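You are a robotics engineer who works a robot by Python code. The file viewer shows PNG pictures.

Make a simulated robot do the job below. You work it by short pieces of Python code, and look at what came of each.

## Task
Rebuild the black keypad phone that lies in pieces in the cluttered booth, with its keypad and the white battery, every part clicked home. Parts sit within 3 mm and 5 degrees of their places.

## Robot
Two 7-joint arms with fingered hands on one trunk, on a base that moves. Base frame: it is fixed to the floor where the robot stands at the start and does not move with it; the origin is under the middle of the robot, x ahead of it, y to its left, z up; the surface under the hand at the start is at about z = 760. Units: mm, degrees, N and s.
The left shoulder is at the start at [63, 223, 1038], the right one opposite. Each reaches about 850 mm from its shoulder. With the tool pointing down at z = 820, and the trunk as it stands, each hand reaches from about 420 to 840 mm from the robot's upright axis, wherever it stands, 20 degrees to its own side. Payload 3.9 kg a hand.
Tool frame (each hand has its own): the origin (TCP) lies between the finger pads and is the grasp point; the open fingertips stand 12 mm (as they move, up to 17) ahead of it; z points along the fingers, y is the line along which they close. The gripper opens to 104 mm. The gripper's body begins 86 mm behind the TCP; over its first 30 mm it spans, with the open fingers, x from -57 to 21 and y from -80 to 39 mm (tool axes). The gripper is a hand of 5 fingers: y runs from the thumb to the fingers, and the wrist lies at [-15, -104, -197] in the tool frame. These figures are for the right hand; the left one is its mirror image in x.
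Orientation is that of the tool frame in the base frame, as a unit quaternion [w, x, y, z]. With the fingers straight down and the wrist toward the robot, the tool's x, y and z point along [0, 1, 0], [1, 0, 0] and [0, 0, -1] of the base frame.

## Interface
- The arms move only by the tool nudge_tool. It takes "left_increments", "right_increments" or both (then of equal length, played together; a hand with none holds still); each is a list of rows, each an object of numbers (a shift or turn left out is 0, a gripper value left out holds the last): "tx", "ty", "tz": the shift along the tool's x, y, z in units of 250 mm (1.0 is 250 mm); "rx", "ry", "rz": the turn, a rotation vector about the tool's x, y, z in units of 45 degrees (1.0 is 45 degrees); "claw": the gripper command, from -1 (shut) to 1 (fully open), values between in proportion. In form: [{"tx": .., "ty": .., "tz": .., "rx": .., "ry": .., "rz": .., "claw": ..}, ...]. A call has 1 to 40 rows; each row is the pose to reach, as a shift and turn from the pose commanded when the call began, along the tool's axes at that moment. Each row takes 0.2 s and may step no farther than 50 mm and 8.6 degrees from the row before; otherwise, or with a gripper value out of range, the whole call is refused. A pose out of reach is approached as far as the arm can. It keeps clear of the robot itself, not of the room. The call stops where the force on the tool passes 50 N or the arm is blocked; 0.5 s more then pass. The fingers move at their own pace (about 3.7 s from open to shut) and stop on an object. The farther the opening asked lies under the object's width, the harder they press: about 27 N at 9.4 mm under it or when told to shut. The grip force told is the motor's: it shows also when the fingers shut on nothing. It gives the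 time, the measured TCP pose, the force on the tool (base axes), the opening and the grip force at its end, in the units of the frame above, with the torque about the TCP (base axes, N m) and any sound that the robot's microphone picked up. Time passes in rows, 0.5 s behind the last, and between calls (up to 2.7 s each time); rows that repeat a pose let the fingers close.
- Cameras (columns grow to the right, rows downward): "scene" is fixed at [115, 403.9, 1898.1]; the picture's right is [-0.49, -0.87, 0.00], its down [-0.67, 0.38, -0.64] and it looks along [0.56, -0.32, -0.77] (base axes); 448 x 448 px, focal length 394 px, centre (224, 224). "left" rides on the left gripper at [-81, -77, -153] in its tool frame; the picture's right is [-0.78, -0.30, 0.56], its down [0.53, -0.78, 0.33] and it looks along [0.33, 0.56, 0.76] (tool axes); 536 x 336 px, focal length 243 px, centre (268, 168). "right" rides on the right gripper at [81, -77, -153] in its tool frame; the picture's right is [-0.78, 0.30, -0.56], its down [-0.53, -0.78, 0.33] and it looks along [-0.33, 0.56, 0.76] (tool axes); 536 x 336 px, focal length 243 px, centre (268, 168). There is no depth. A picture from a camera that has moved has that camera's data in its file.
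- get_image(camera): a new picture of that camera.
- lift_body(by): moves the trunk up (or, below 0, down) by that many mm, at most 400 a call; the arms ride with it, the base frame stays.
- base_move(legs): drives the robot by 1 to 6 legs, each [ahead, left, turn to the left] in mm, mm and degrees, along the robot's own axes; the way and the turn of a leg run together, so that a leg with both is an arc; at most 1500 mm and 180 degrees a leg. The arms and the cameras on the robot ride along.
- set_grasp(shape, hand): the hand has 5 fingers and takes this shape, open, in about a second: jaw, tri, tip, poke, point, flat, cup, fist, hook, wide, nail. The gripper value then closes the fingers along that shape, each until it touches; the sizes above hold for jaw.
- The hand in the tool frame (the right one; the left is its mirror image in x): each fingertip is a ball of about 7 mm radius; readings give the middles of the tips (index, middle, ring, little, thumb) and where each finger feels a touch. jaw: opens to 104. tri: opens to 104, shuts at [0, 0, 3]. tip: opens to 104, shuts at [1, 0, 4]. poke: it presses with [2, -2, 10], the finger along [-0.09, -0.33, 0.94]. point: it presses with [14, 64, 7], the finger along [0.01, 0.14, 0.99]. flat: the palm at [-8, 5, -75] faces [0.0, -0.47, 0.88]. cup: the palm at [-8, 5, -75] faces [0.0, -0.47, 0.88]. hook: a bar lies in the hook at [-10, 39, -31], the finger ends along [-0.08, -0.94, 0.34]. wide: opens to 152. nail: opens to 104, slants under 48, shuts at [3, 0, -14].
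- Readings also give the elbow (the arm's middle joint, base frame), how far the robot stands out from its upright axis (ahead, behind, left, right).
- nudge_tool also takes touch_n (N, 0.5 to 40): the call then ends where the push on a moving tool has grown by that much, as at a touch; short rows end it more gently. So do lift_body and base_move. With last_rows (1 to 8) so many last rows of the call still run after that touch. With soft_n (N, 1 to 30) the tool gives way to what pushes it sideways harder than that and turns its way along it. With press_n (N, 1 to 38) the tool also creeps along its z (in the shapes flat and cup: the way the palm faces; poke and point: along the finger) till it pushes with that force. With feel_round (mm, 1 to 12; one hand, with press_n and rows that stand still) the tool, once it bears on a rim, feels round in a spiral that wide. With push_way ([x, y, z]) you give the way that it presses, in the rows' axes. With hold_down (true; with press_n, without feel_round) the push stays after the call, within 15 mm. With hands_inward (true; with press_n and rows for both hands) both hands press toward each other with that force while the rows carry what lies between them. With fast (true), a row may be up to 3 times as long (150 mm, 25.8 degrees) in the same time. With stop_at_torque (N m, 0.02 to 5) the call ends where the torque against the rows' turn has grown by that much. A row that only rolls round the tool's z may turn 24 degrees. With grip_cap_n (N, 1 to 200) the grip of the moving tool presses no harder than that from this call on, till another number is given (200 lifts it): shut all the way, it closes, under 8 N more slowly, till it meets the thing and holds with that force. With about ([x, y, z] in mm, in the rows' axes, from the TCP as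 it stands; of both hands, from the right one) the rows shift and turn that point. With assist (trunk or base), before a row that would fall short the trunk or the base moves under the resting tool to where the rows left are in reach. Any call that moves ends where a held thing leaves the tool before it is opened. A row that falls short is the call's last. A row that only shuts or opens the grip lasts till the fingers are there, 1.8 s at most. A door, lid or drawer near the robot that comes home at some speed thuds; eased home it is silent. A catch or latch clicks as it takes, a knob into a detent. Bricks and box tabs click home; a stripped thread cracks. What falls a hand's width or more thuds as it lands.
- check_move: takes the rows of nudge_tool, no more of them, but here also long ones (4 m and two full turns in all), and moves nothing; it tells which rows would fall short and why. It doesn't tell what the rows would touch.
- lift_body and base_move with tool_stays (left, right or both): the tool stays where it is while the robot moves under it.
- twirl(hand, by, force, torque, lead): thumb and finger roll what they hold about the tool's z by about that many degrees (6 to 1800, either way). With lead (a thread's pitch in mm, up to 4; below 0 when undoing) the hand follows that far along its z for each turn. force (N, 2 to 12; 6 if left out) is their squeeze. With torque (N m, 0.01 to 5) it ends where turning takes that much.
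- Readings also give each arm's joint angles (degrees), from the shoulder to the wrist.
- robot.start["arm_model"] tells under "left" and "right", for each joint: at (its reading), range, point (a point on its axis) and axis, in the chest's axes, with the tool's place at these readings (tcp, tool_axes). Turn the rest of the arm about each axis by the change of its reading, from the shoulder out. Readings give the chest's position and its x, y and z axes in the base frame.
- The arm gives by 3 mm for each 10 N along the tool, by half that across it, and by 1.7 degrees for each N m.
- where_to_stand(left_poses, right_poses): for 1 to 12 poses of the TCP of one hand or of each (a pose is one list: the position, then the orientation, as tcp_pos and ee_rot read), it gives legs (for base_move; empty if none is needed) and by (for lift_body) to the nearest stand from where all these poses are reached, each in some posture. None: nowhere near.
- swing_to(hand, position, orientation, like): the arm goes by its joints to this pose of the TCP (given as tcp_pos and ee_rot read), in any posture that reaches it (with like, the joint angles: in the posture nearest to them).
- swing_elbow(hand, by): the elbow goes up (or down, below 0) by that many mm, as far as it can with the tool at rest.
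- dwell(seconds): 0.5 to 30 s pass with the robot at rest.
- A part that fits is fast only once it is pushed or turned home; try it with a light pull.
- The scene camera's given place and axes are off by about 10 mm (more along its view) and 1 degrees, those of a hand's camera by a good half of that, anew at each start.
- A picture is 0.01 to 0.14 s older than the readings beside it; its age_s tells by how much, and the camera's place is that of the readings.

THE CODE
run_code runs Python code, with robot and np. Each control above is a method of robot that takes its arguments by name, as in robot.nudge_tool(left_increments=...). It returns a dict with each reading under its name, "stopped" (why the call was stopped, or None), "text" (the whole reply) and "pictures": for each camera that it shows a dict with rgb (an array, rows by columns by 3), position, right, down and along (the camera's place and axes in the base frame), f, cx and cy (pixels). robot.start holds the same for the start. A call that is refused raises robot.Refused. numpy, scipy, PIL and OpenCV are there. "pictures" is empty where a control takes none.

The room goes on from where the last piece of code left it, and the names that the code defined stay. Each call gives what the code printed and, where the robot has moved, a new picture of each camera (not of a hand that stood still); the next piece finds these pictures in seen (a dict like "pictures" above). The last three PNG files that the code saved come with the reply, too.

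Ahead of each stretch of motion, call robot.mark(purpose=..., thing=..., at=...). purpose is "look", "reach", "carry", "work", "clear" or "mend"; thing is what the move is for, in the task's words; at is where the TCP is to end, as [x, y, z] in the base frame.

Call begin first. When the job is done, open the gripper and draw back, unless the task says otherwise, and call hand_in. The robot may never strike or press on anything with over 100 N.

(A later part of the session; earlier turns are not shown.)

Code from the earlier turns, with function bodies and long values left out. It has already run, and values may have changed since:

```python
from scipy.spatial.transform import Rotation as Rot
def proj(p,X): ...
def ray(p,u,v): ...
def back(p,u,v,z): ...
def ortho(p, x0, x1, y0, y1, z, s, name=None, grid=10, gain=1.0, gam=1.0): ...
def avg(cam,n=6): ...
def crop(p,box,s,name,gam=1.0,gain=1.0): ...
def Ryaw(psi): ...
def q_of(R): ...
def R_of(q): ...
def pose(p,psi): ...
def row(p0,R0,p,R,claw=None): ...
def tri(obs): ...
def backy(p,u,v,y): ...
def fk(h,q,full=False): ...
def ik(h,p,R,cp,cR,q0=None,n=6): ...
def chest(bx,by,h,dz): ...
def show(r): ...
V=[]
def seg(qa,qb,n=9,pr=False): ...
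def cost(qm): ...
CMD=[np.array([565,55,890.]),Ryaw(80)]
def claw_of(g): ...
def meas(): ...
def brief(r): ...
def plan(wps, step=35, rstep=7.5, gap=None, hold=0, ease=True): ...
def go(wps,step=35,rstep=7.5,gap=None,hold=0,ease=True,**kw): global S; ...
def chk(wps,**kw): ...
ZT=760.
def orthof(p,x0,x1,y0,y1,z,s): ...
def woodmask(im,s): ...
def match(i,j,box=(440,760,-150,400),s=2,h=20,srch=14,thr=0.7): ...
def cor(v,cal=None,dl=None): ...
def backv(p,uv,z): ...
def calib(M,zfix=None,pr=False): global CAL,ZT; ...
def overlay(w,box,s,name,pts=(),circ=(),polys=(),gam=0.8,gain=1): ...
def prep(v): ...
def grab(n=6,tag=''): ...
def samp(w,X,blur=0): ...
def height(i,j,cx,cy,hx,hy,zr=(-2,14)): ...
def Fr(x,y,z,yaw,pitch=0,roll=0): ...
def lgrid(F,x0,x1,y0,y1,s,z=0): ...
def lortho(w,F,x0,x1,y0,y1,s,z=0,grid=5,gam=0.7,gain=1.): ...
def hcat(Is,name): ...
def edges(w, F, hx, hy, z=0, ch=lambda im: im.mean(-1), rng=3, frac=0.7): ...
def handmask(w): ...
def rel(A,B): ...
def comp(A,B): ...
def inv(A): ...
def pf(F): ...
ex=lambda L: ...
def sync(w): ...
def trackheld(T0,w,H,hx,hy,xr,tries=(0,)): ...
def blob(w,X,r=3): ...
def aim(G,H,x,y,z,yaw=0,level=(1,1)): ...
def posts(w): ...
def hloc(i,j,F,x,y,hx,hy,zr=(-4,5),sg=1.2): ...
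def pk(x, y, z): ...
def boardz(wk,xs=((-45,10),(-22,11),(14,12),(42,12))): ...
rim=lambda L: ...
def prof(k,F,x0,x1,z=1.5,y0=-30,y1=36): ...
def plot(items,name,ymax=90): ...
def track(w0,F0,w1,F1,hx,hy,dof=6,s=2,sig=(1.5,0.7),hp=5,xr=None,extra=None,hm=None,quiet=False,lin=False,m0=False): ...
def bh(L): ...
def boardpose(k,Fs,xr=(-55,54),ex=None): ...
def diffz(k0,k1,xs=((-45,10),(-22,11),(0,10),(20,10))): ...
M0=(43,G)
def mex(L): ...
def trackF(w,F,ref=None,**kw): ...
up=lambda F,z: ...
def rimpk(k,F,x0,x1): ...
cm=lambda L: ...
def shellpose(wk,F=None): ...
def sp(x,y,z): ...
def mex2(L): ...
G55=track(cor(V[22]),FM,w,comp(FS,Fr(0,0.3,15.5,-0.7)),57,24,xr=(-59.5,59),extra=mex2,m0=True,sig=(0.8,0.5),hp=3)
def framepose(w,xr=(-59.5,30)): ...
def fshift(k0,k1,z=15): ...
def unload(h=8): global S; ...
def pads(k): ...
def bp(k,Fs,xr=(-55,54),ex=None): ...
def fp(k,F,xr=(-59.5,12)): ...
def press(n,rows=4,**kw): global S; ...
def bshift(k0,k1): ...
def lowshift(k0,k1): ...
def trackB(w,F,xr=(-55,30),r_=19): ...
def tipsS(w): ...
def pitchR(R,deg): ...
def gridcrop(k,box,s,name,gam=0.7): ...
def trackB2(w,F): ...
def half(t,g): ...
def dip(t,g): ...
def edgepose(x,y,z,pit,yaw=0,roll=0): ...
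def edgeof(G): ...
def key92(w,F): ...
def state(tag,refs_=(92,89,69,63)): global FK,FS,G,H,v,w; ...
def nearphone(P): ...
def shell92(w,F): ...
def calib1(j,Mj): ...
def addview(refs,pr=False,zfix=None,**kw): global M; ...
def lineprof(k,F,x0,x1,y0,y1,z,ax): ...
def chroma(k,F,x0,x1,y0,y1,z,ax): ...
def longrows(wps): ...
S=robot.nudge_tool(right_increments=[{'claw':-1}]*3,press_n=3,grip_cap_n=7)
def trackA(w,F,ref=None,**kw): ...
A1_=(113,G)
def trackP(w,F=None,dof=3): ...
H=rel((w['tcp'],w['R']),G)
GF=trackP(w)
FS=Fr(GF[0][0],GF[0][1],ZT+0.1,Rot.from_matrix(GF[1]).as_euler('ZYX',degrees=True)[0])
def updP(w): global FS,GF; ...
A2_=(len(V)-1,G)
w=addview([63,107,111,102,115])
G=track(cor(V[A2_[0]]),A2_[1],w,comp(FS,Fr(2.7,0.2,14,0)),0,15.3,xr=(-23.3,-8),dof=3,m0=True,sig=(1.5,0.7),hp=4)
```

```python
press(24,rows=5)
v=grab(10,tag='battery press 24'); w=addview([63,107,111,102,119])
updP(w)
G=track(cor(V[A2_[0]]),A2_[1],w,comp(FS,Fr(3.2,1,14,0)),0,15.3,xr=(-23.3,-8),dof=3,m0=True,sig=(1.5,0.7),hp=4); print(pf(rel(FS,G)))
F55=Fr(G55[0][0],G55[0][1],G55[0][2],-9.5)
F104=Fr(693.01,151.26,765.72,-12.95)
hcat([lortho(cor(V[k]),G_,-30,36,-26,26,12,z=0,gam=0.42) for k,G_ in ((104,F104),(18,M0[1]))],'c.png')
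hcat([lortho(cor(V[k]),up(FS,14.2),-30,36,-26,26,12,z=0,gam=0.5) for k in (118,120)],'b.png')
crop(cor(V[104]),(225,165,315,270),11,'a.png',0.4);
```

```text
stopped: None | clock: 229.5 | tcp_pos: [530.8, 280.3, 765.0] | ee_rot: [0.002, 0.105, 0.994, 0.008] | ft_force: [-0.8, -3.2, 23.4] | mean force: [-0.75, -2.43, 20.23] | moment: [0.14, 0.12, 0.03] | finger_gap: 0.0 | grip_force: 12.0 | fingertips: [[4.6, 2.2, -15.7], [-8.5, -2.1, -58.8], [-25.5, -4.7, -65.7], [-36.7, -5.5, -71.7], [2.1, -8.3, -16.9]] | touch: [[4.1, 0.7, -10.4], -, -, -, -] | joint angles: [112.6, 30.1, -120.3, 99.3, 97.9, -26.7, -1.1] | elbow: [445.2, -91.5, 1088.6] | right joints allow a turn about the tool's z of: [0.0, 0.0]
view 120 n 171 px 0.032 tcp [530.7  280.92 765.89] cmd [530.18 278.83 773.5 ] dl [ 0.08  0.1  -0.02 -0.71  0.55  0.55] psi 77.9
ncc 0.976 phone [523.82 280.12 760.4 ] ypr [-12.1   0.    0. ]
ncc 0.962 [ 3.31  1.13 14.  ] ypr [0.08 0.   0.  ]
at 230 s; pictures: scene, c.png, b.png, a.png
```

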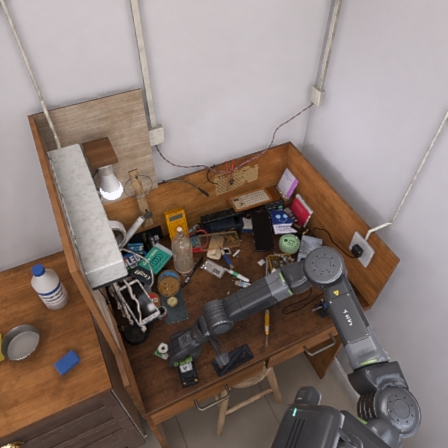

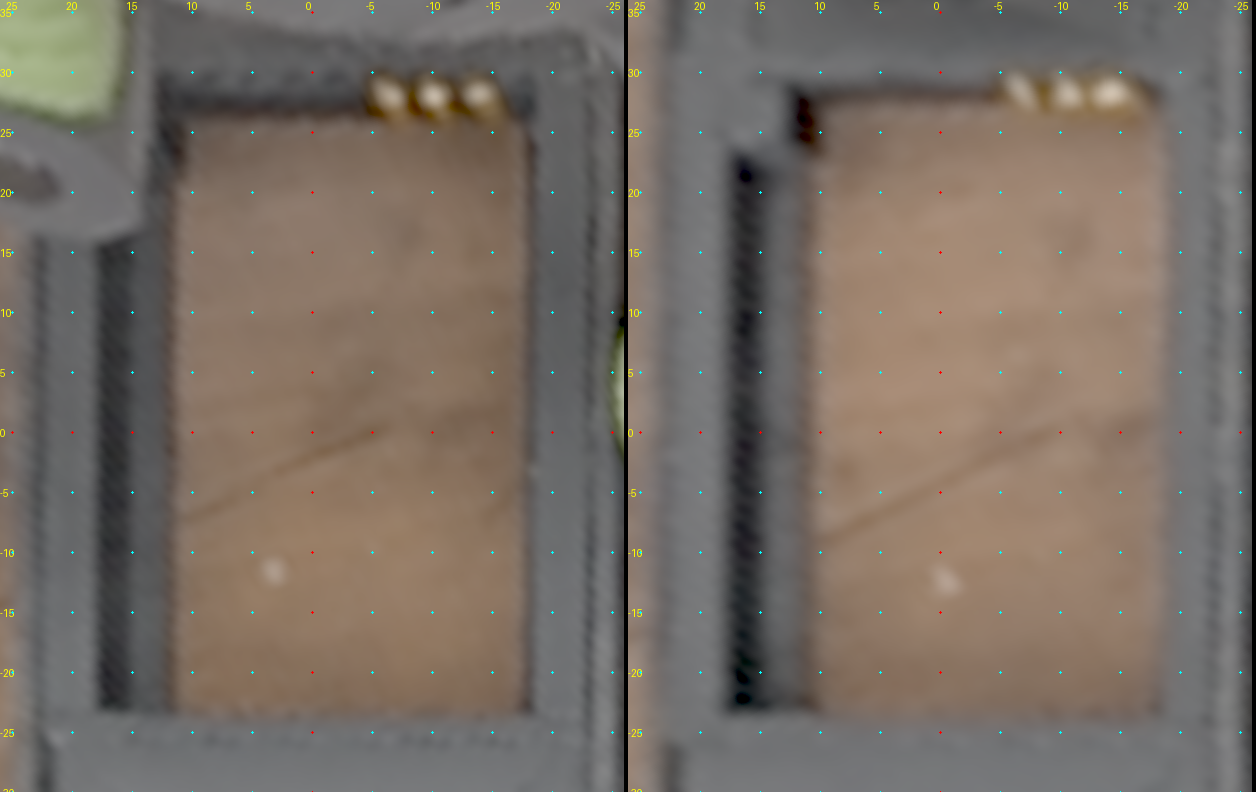

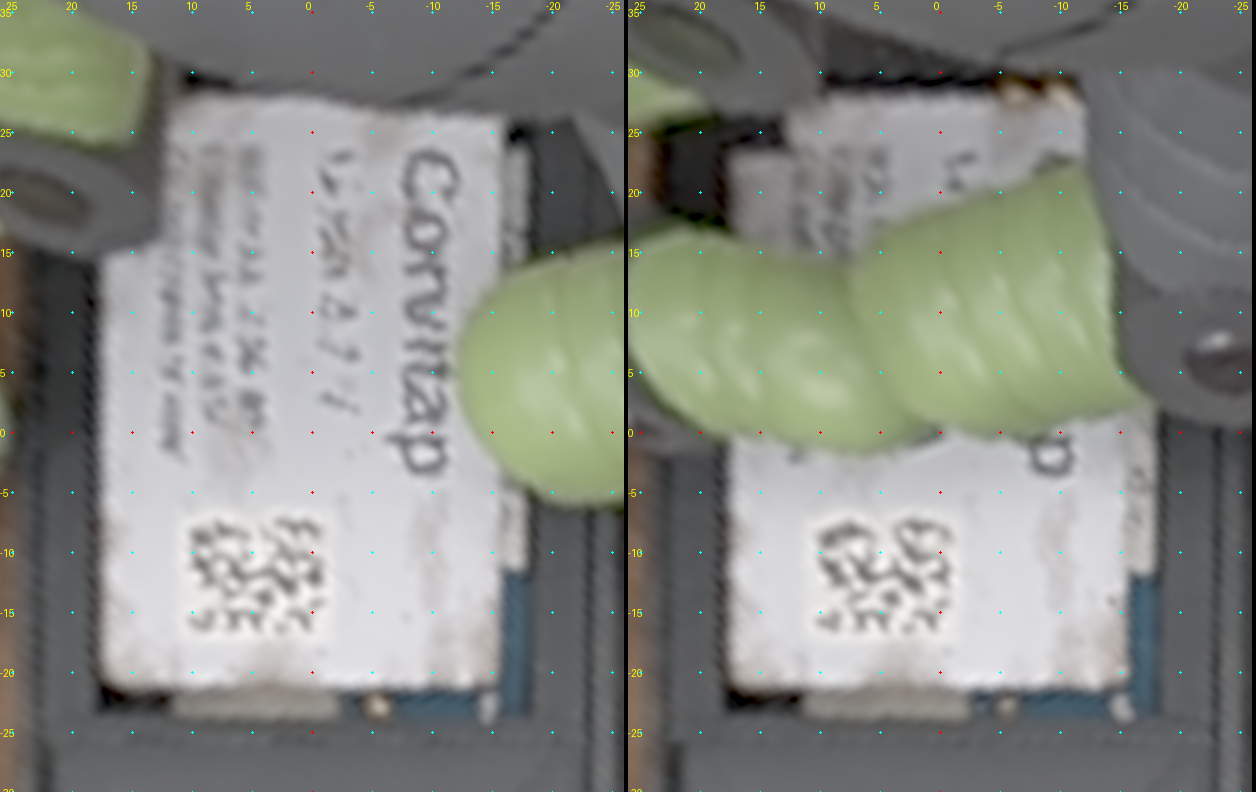

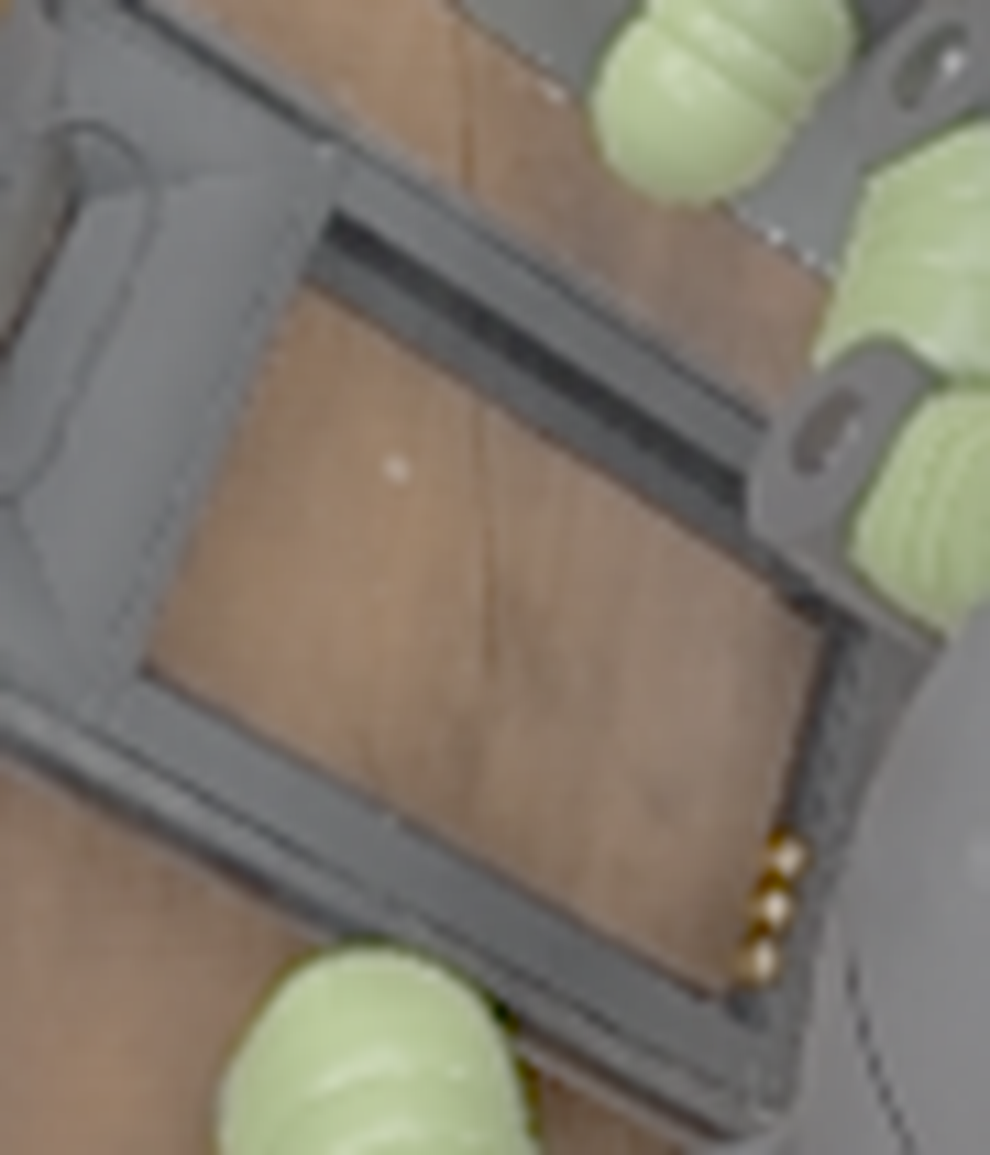

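```python
FC=Fr(469,153,ZT+1.8,88)
hcat([lortho(cor(V[k]),FC,-68,68,-32,32,5.2,z=0,gam=0.5,grid=10) for k in (0,1,3,68)],'b.png')
for k in (0,1,3,24,26,68,76,112): print(k,proj(cor(V[k]),FC[0]).round(0),cor(V[k])['position'].round(0))
robot.mark(purpose='reach',thing='back cover',at=[469,151,757])
unload(8)
sync(dict(tcp=np.array(S['right_tcp_pos']),R=R_of(S['right_ee_rot'])))
print(robot.check_move(right_increments=longrows([([526,272,790],100),([495,210,800],140),([469,151,785],178),([469,151,756],178),([469,151,790],178),([495,210,800],130),([522,280,790],78),([522,280,768],78)]))['text'])
```

```text
0 [ 83. 184.] [ 364.   67. 1225.]
1 [226. 282.] [ 362.  339. 1225.]
3 [155. 130.] [ 475.   -4. 1038.]
24 [  1. -30.] [570.  25. 902.]
26 [15.  7.] [571.  24. 926.]
68 [ 14. 399.] [476. 205. 938.]
76 [ 39. 460.] [459. 220. 922.]
112 [334. 323.] [644. 189. 927.]
stopped: None | clock: 230.6 | tcp_pos: [529.3, 279.1, 773.0] | ee_rot: [0.0, 0.106, 0.994, 0.0] | ft_force: [0.2, -0.2, 0.0] | moment: [0.0, 0.01, -0.03] | finger_gap: 0.0 | grip_force: 11.8 | fingertips: [[4.1, 1.4, -14.0], [-8.5, -2.1, -58.8], [-25.5, -4.7, -65.7], [-36.7, -5.5, -71.7], [2.2, -7.7, -15.4]] | joint angles: [113.8, 30.5, -119.9, 100.3, 98.1, -28.4, -0.5] | elbow: [443.7, -93.7, 1091.7] | right joints allow a turn about the tool's z of: [0.0, -160.0]
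every row is in reach
right fingertips at the last pose, as now bent (base frame): [[519.0, 282.0, 782.0], [531.0, 275.0, 827.0], [546.0, 270.0, 834.0], [557.0, 267.0, 839.0], [519.0, 273.0, 783.0]]
at 231 s; pictures: scene, right, b.png
```

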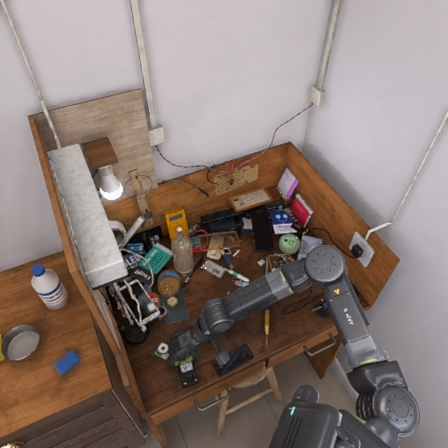

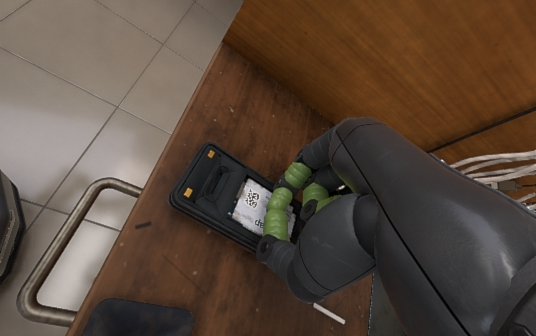

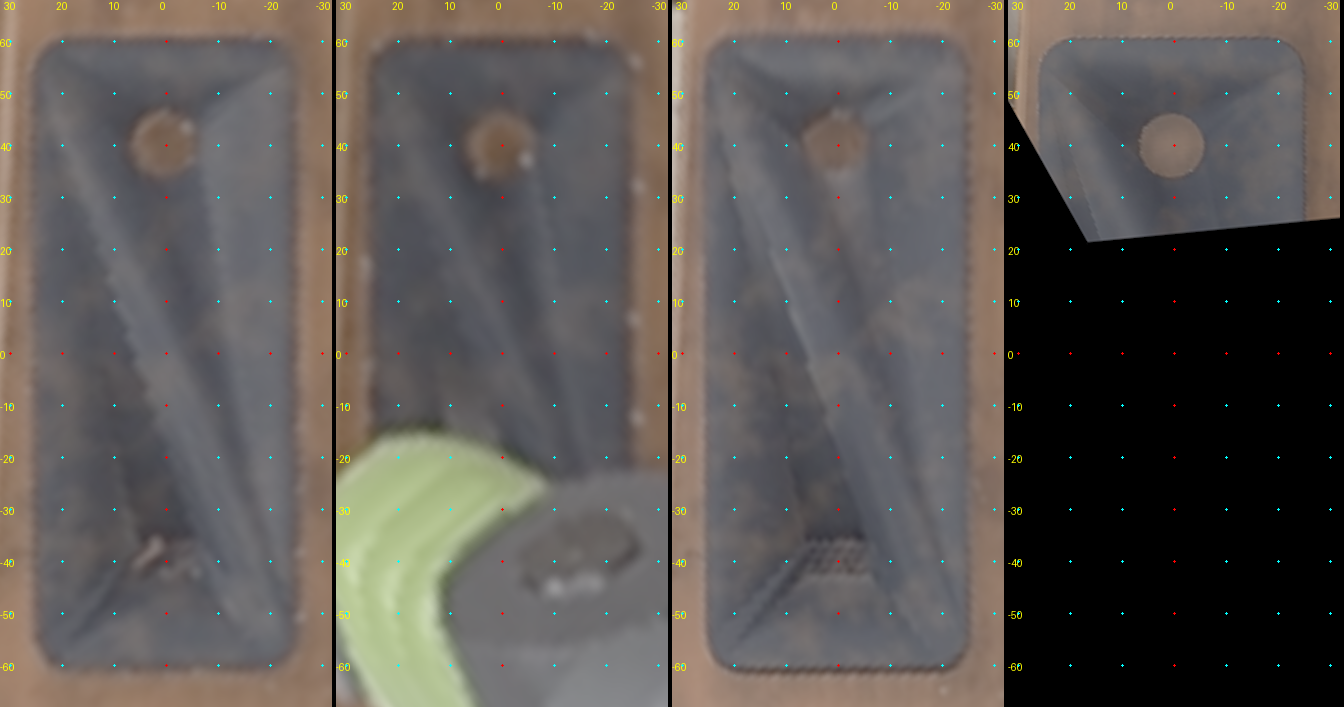

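```python
v=grab(10,tag='battery unloaded'); w=addview([63,107,111,102,119]); sync(w); k0=len(V)-1; updP(w)
go([([527,275,792],108)],step=10,rstep=8.3,gap=49,ease=False)
v=grab(10,tag='battery check'); w=addview([68,76,103,96,106,114]); sync(w); k1=len(V)-1
Fz=up(FS,14.2)
print('battery',[hloc(k0,k1,Fz,x,y,hx,hy,sg=1.5) for x,y,hx,hy in ((-12,4.5,6,7),(-18,15,4,4))],[hloc(118,k1,Fz,x,y,hx,hy,sg=1.5) for x,y,hx,hy in ((-12,4.5,6,7),(5,8,6,6),(17,-9,7,4),(19,4,5,7))])
print('frame',[hloc(k0,k1,Fz,x,y,hx,hy,sg=1.5) for x,y,hx,hy in ((-53,16,4,4.5),(-53,-16,4,4.5),(-24,4,1.5,6))])
crop(w,(170,130,340,300),6,'a.png',0.55)
hcat([lortho(w,Fz,-66,66,-32,32,8,z=0,gam=0.5)],'b.png')
```

```text
view 121 n 176 px 0.031 tcp [529.85 278.32 772.61] cmd [529.3 279.1 773. ] dl [ 0.    0.03 -0.   -0.13 -0.17  0.01] psi 77.93
ncc 0.971 phone [523.77 279.89 760.4 ] ypr [-12.02   0.     0.  ]
stopped: None | clock: 231.8 | tcp_pos: [527.2, 275.7, 792.1] | ee_rot: [-0.002, -0.156, 0.988, 0.002] | ft_force: [-0.7, 0.1, 0.0] | moment: [0.02, 0.04, -0.01] | finger_gap: 49.0 | grip_force: 0.0 | fingertips: [[0.9, 31.8, -12.9], [-9.1, -4.0, -47.3], [-24.6, -6.6, -54.7], [-37.3, -8.1, -62.2], [0.7, -31.8, -13.5]] | joint angles: [103.9, 30.5, -103.3, 87.7, 122.2, -51.6, -51.5] | elbow: [450.6, -93.7, 1048.0] | right joints allow a turn about the tool's z of: [30.0, -130.0]
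view 122 n 166 px 0.041 tcp [527.13 276.1  791.77] cmd [527. 275. 792.] dl [-0.03  0.02 -0.07 -0.24  0.4   0.13] psi 107.91
battery ['15.00(0.96)', '15.00(1.00)'] ['13.70(0.78)', '10.30(0.59)', '12.30(0.52)', '13.10(0.76)']
frame ['14.35(0.98)', '14.35(0.98)', '14.75(0.99)']
at 232 s; pictures: scene, right, a.png, b.png
```

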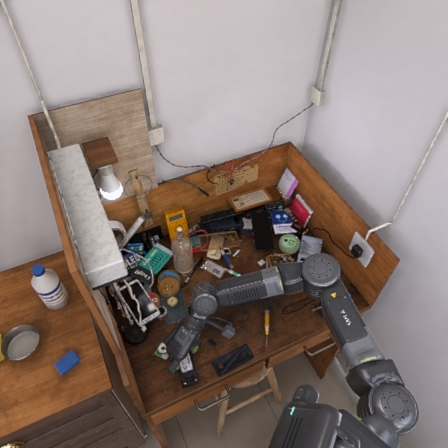

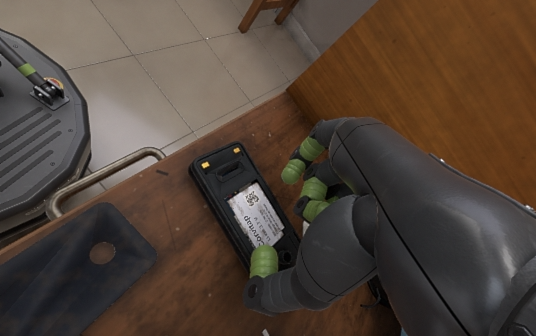

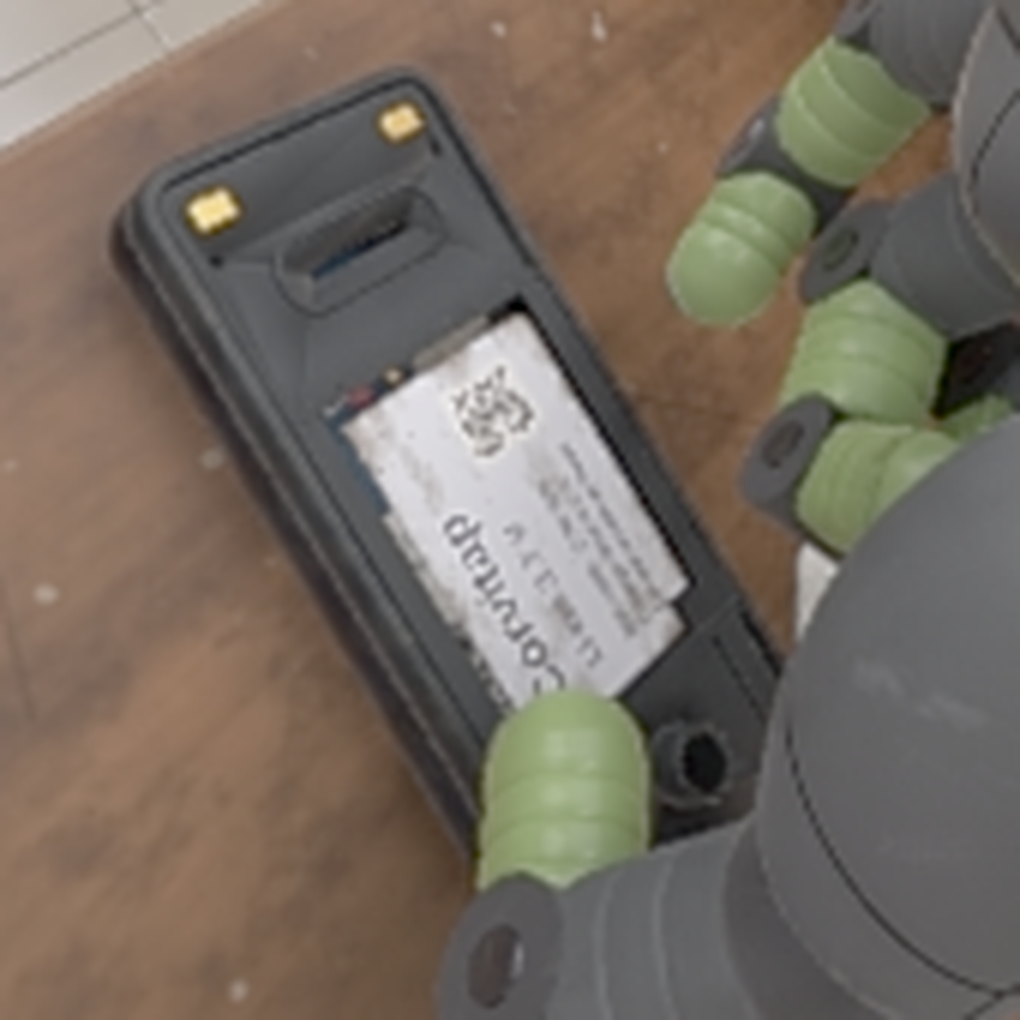

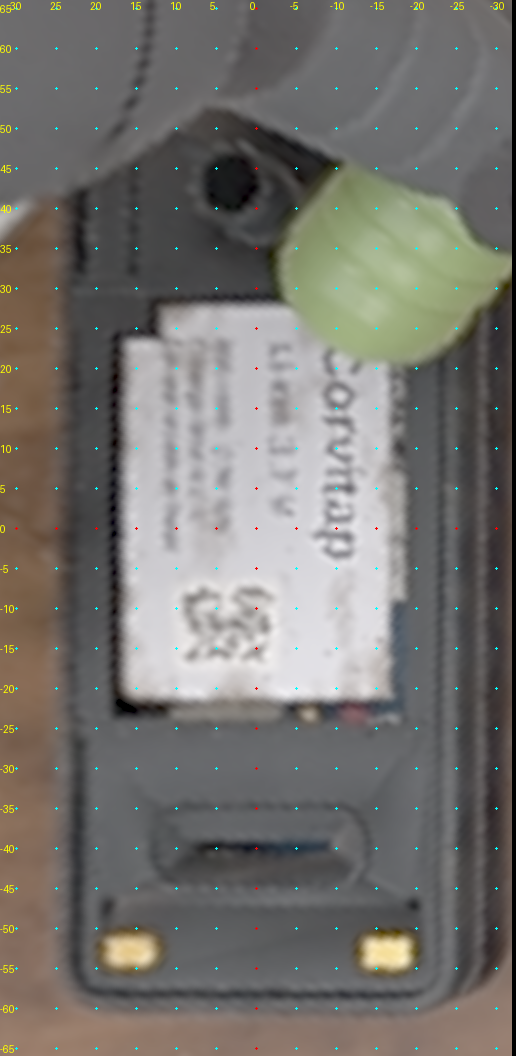

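```python
FC=Fr(468.6,153.2,ZT+1.8,88)
print('cover z',[hloc(i,j,FC,40,0,9,9,sg=1.5) for i,j in ((122,68),(122,3),(68,3),(122,76),(122,89))])
pt=FC[0]+FC[1]@[-2.5,0,0]
go([([500,215,797],142),([pt[0],pt[1],776],178)],step=30,rstep=8.3)
v=grab(10,tag='cover hover'); w=addview([3,4,6,24,112,122,68]); sync(w); n=len(V)-1
crop(w,(120,90,380,330),5,'a.png',0.55)
print('cover z',[hloc(n,j,FC,x,0,6,9,sg=1.5) for j,x in ((3,-39),(3,40),(68,40),(122,40))])
hcat([lortho(w,FC,-68,68,-36,40,7,z=0,gam=0.5,grid=10)],'b.png')
```

```text
cover z ['1.55(0.99)', '-0.95(0.63)', '-0.05(0.65)', '-2.20(0.16)', '-2.20(0.36)']
stopped: None | clock: 234.3 | tcp_pos: [468.4, 149.7, 775.8] | ee_rot: [0.0, -0.696, 0.718, 0.0] | ft_force: [-0.8, -0.1, -0.1] | moment: [-0.03, 0.01, -0.01] | finger_gap: 49.0 | grip_force: 0.1 | fingertips: [[0.9, 31.8, -12.9], [-9.1, -4.0, -47.3], [-24.6, -6.6, -54.7], [-36.3, -7.9, -61.7], [0.7, -31.8, -13.5]] | joint angles: [99.1, 34.0, -99.0, 89.5, 123.3, -93.6, -111.9] | elbow: [440.7, -111.8, 1026.0] | right joints allow a turn about the tool's z of: [250.0, -80.0]
view 123 n 103 px 0.055 tcp [468.1  149.01 775.77] cmd [468.51 150.7  776.  ] dl [ 0.04 -0.07  0.   -0.15  0.03  0.11] psi 178.2
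cover z ['0.20(0.33)', '1.05(0.52)', '-2.20(0.72)', '-2.20(0.71)']
at 234 s; pictures: scene, right, a.png, b.png
```

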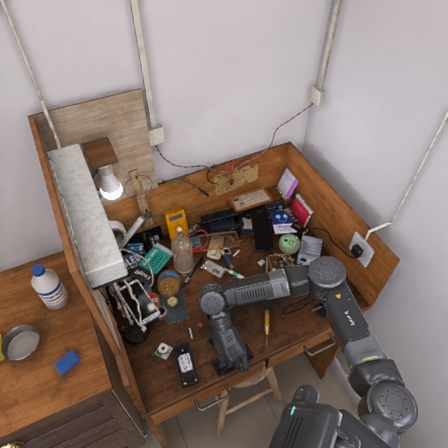

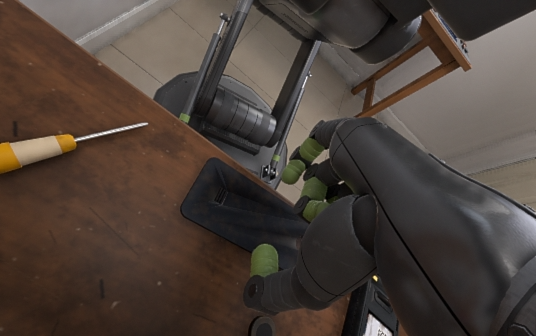

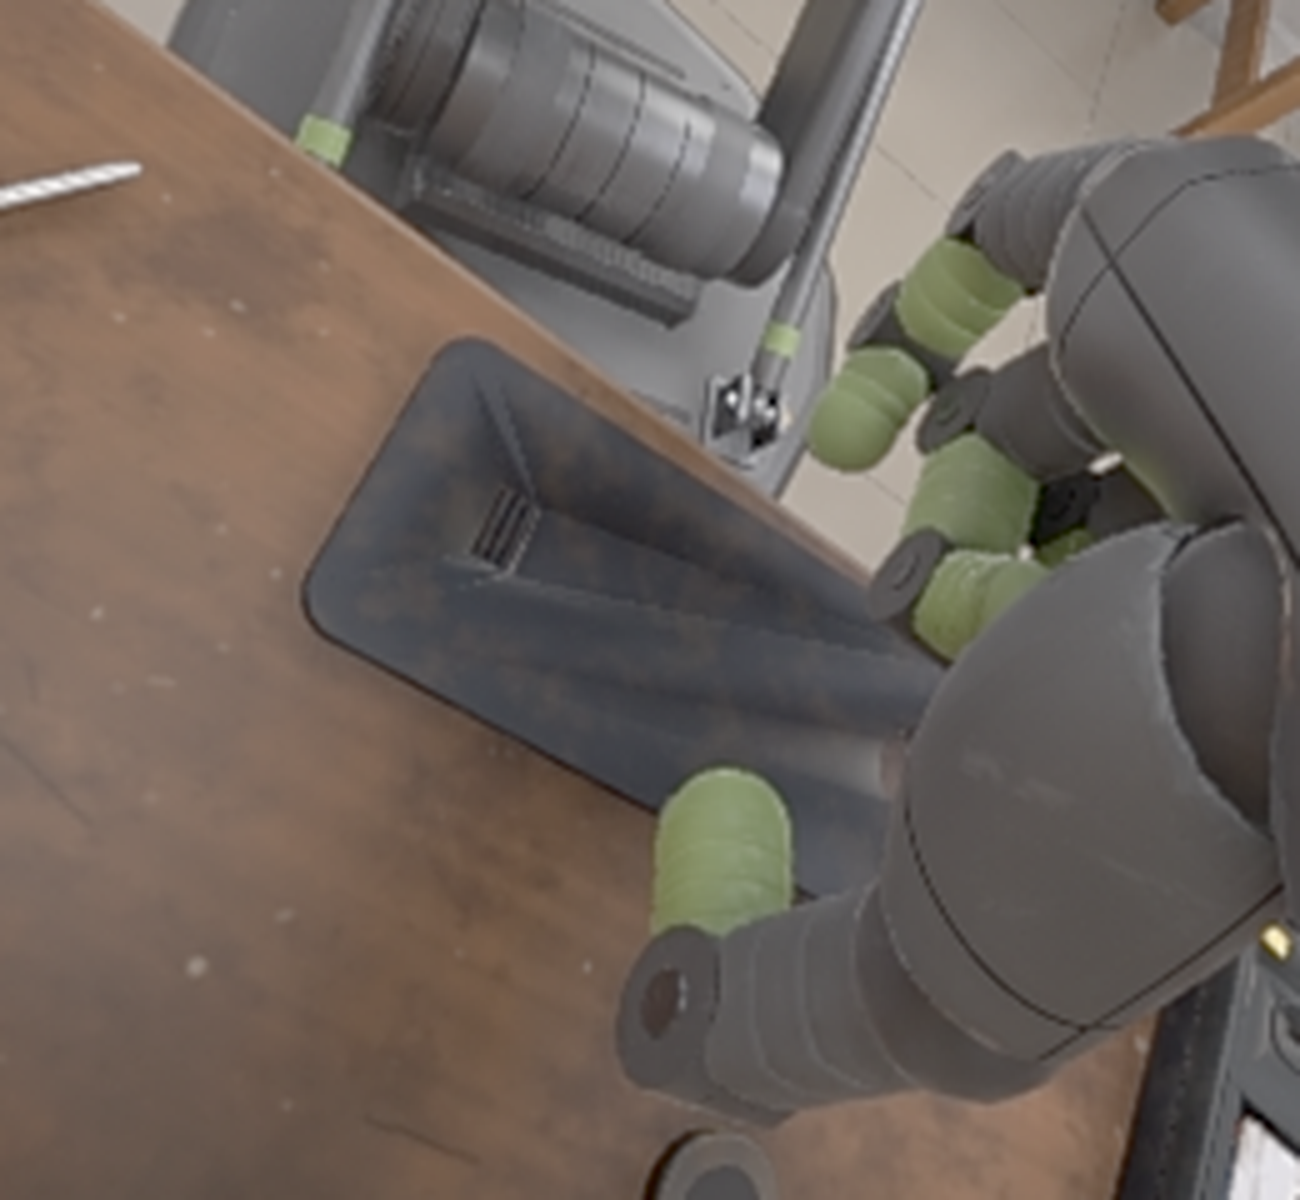

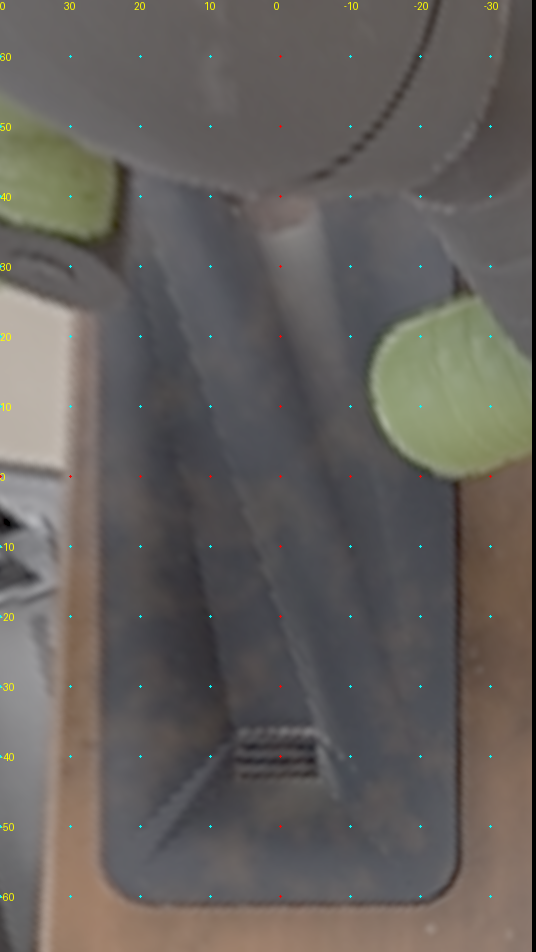

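```python
FC=Fr(468.55,153.1,ZT+2.3,88); C0=(123,FC)
pt=FC[0]+FC[1]@[-2.3,0,0]
go([([pt[0],pt[1],765],178,7),([pt[0],pt[1],759],178,4)])
v=grab(8,tag='cover astride'); w=addview([123,3,4,6]); sync(w)
print([ (FC[1].T@(w['tcp']+w['R']@t-FC[0])).round(1) for t in w['tips'][[0,4]]],rel(FC,(w['tcp'],w['R']))[0])
crop(w,(170,130,340,300),6,'a.png',0.55);
```

```text
stopped: None | clock: 235.5 | tcp_pos: [469.1, 150.2, 759.9] | ee_rot: [0.0, -0.694, 0.72, -0.001] | ft_force: [-0.1, 0.0, 0.2] | moment: [0.0, -0.06, -0.02] | finger_gap: 49.0 | grip_force: 0.1 | fingertips: [[0.9, 31.8, -12.9], [-9.1, -4.0, -47.3], [-24.6, -6.6, -54.7], [-36.3, -7.9, -61.7], [0.7, -31.8, -13.5]] | joint angles: [97.9, 33.2, -100.5, 88.3, 122.5, -91.9, -113.1] | elbow: [443.5, -105.8, 1021.9] | right joints allow a turn about the tool's z of: [250.0, -80.0]
view 124 n 116 px 0.06 tcp [468.96 150.71 759.09] cmd [468.47 150.8  759.  ] dl [-0.03 -0.1   0.09 -0.46  0.38 -0.42] psi 178.03
[array([-3.3, 31.3,  9.3]), array([ -3. , -32.3,  10.1])] [-2.37 -0.5  -3.51]
at 236 s; pictures: scene, right, a.png
```

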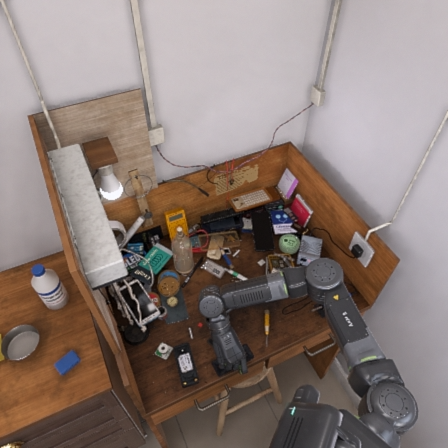

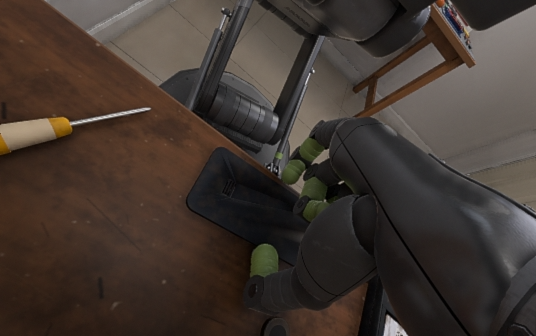

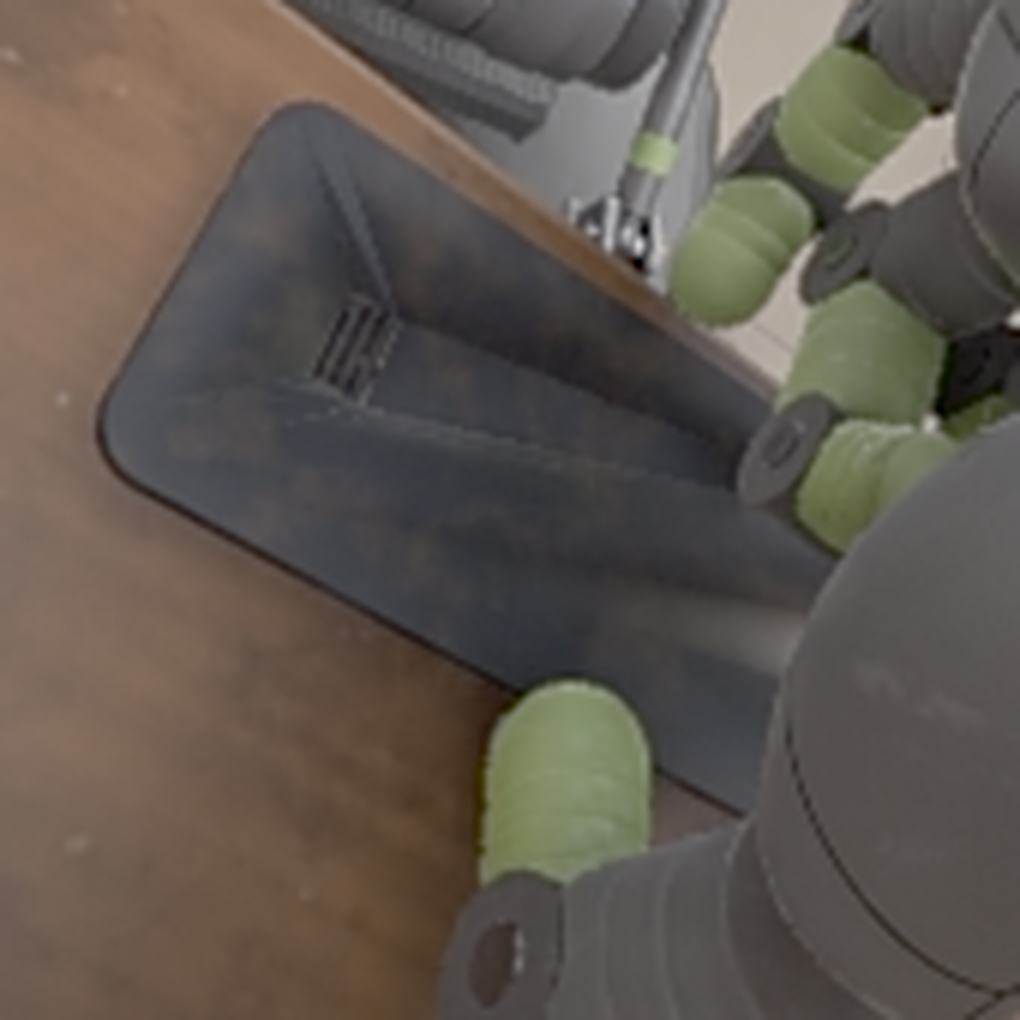

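```python
S=robot.nudge_tool(right_increments=[{'ty':0.4/250,'rx':-0.6/45,'tz':1.5/250}]*4,press_n=3); brief(S)
v=grab(6,tag='cover down'); w=addview([123,124]); sync(w)
print([ (FC[1].T@(w['tcp']+w['R']@t-FC[0])).round(1) for t in w['tips'][[0,4]]],rel(FC,(w['tcp'],w['R']))[0])
crop(w,(170,130,340,300),6,'a.png',0.55);
```

```text
stopped: None | clock: 236.5 | tcp_pos: [468.0, 150.7, 754.9] | ee_rot: [-0.005, -0.695, 0.719, 0.002] | ft_force: [-0.6, 0.6, 2.7] | mean force: [0.23, 0.06, 0.83] | moment: [0.02, -0.07, 0.03] | finger_gap: 49.1 | grip_force: 0.0 | fingertips: [[0.9, 31.8, -12.9], [-9.1, -4.0, -47.3], [-24.6, -6.6, -54.7], [-36.3, -7.9, -61.7], [0.0, -31.7, -14.1]] | touch: [-, -, -, -, [-3.5, -27.7, -6.9]] | joint angles: [97.2, 32.8, -100.6, 87.4, 122.5, -92.2, -113.5] | elbow: [443.8, -105.6, 1016.6] | right joints allow a turn about the tool's z of: [250.0, -80.0]
view 125 n 66 px 0.048 tcp [468.42 150.58 754.43] cmd [468.96 150.71 759.09] dl [-0.09  0.02 -0.02 -0.11 -0.64 -0.57] psi 178.06
[array([-3.4, 31.7,  5.1]), array([ -2.4, -31.8,   5.6])] [-2.53  0.04 -8.17]
at 237 s; pictures: scene, right, a.png
```

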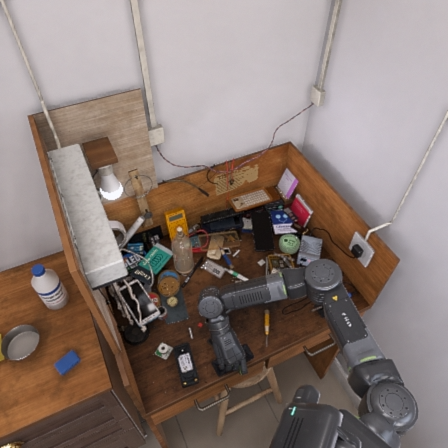

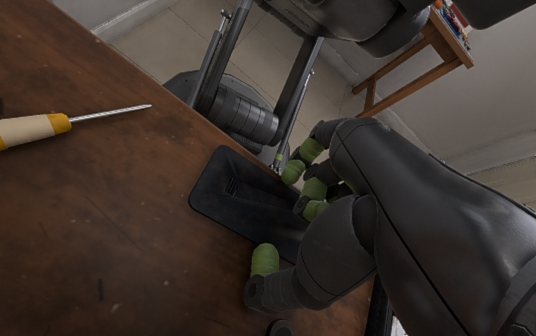

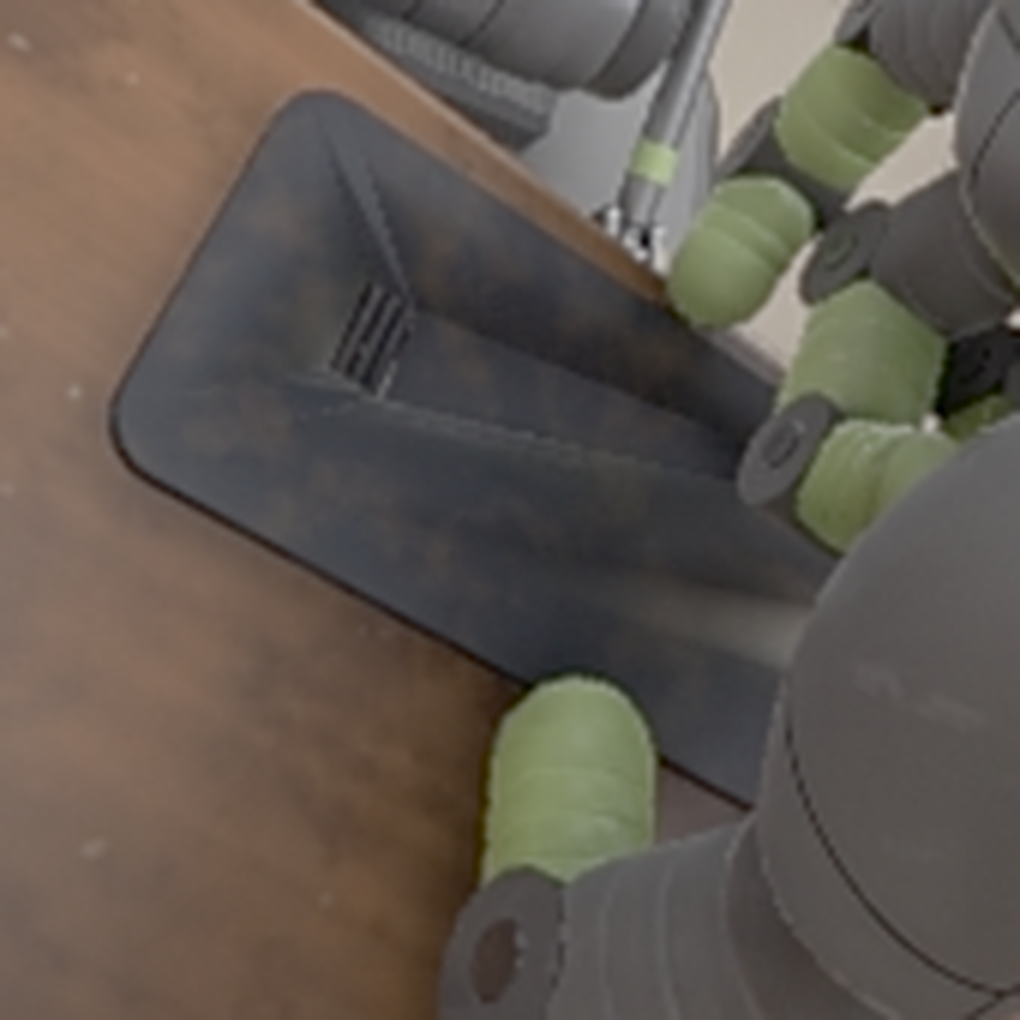

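```python
S=robot.nudge_tool(right_increments=[{'rx':0.3/45,'claw':-1}]*3,press_n=3,grip_cap_n=5); brief(S)
v=grab(10,tag='cover shut'); w=addview([123,124,125]); sync(w)
print([ (FC[1].T@(w['tcp']+w['R']@t-FC[0])).round(1) for t in w['tips'][[0,4]]],rel(FC,(w['tcp'],w['R']))[0])
def trackC(w,F,ref,**kw):
    return track(cor(V[ref[0]]),ref[1],w,F,0,27.5,xr=(-63,25),m0=True,sig=(2,1,0.7),hp=3,extra=lambda L:(np.hypot(np.maximum(np.abs(L[...,0])-53,0),np.maximum(np.abs(L[...,1])-18,0))<8.5),**kw)
G=trackC(w,FC,(125,FC),dof=3); print(pf(rel(FC,G))); print(pf(rel(FC,trackC(w,FC,(125,FC)))))
crop(w,(170,130,340,300),6,'a.png',0.55);
```

```text
stopped: None | clock: 237.7 | tcp_pos: [468.5, 150.3, 753.4] | ee_rot: [-0.002, -0.694, 0.72, 0.003] | ft_force: [-0.5, 0.4, 2.9] | mean force: [0.34, 0.33, 2.17] | moment: [0.0, 0.03, -0.02] | finger_gap: 45.1 | grip_force: 5.1 | fingertips: [[1.3, 31.3, -13.2], [-7.6, -3.4, -52.4], [-25.2, -7.4, -59.9], [-35.8, -8.0, -65.9], [0.7, -30.1, -15.4]] | touch: [[-1.1, 27.2, -9.1], -, -, -, [0.0, -24.5, -8.8]] | joint angles: [97.1, 33.1, -100.4, 87.8, 122.3, -91.8, -113.6] | elbow: [441.2, -106.7, 1017.6] | right joints allow a turn about the tool's z of: [250.0, -80.0]
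view 126 n 102 px 0.041 tcp [468.34 150.51 753.69] cmd [468.42 150.58 754.43] dl [-0.13 -0.02  0.07 -0.31 -0.02  0.2 ] psi 178.02
[array([-3.9, 31.3,  4.5]), array([ -3.3, -30.1,   6.3])] [-2.6   0.12 -8.91]
ncc 0.952 [-0.87  1.12  0.  ] ypr [-0.49  0.    0.  ]
ncc 0.952 [-0.8   1.22 -0.22] ypr [-0.53 -0.07  0.22]
at 238 s; pictures: scene, right, a.png
```

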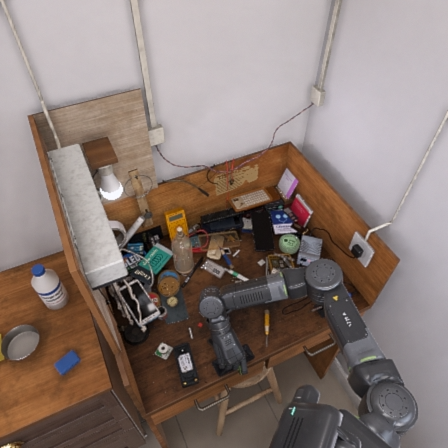

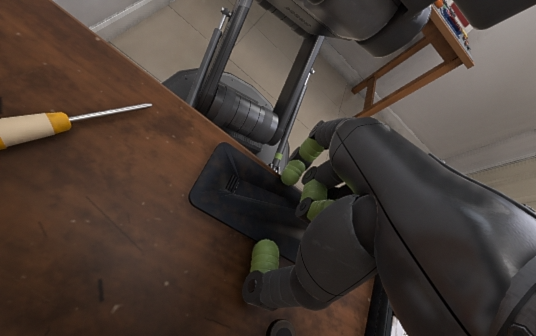

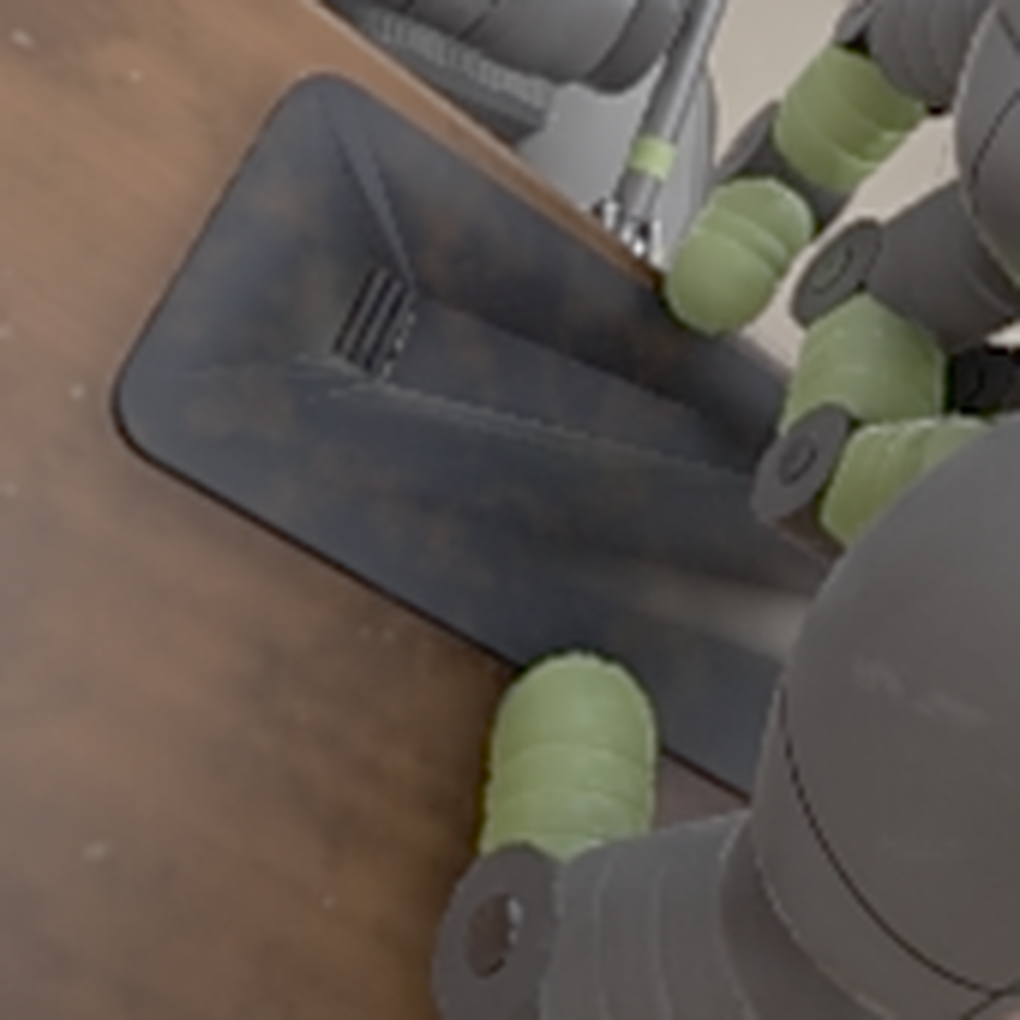

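```python
C1=(126,G); H=rel((w['tcp'],w['R']),G)
print(len(V), pf(G), pf(H))
import inspect
print(CMD)
print(w['tcp'])
crop(w,(130,90,400,330),4,'c.png',0.6)
```

```text
127 [467.4  152.27 762.6 ] ypr [87.51  0.    0.  ] [-1.72  1.04 -8.91] ypr [-179.49    0.07  179.7 ]
[array([468.34, 150.51, 753.69]), array([[-0.03, -1.  , -0.01],
       [-1.  ,  0.03, -0.  ],
       [ 0.  ,  0.01, -1.  ]])]
[468.34 150.51 753.69]
at 238 s; pictures: c.png
```

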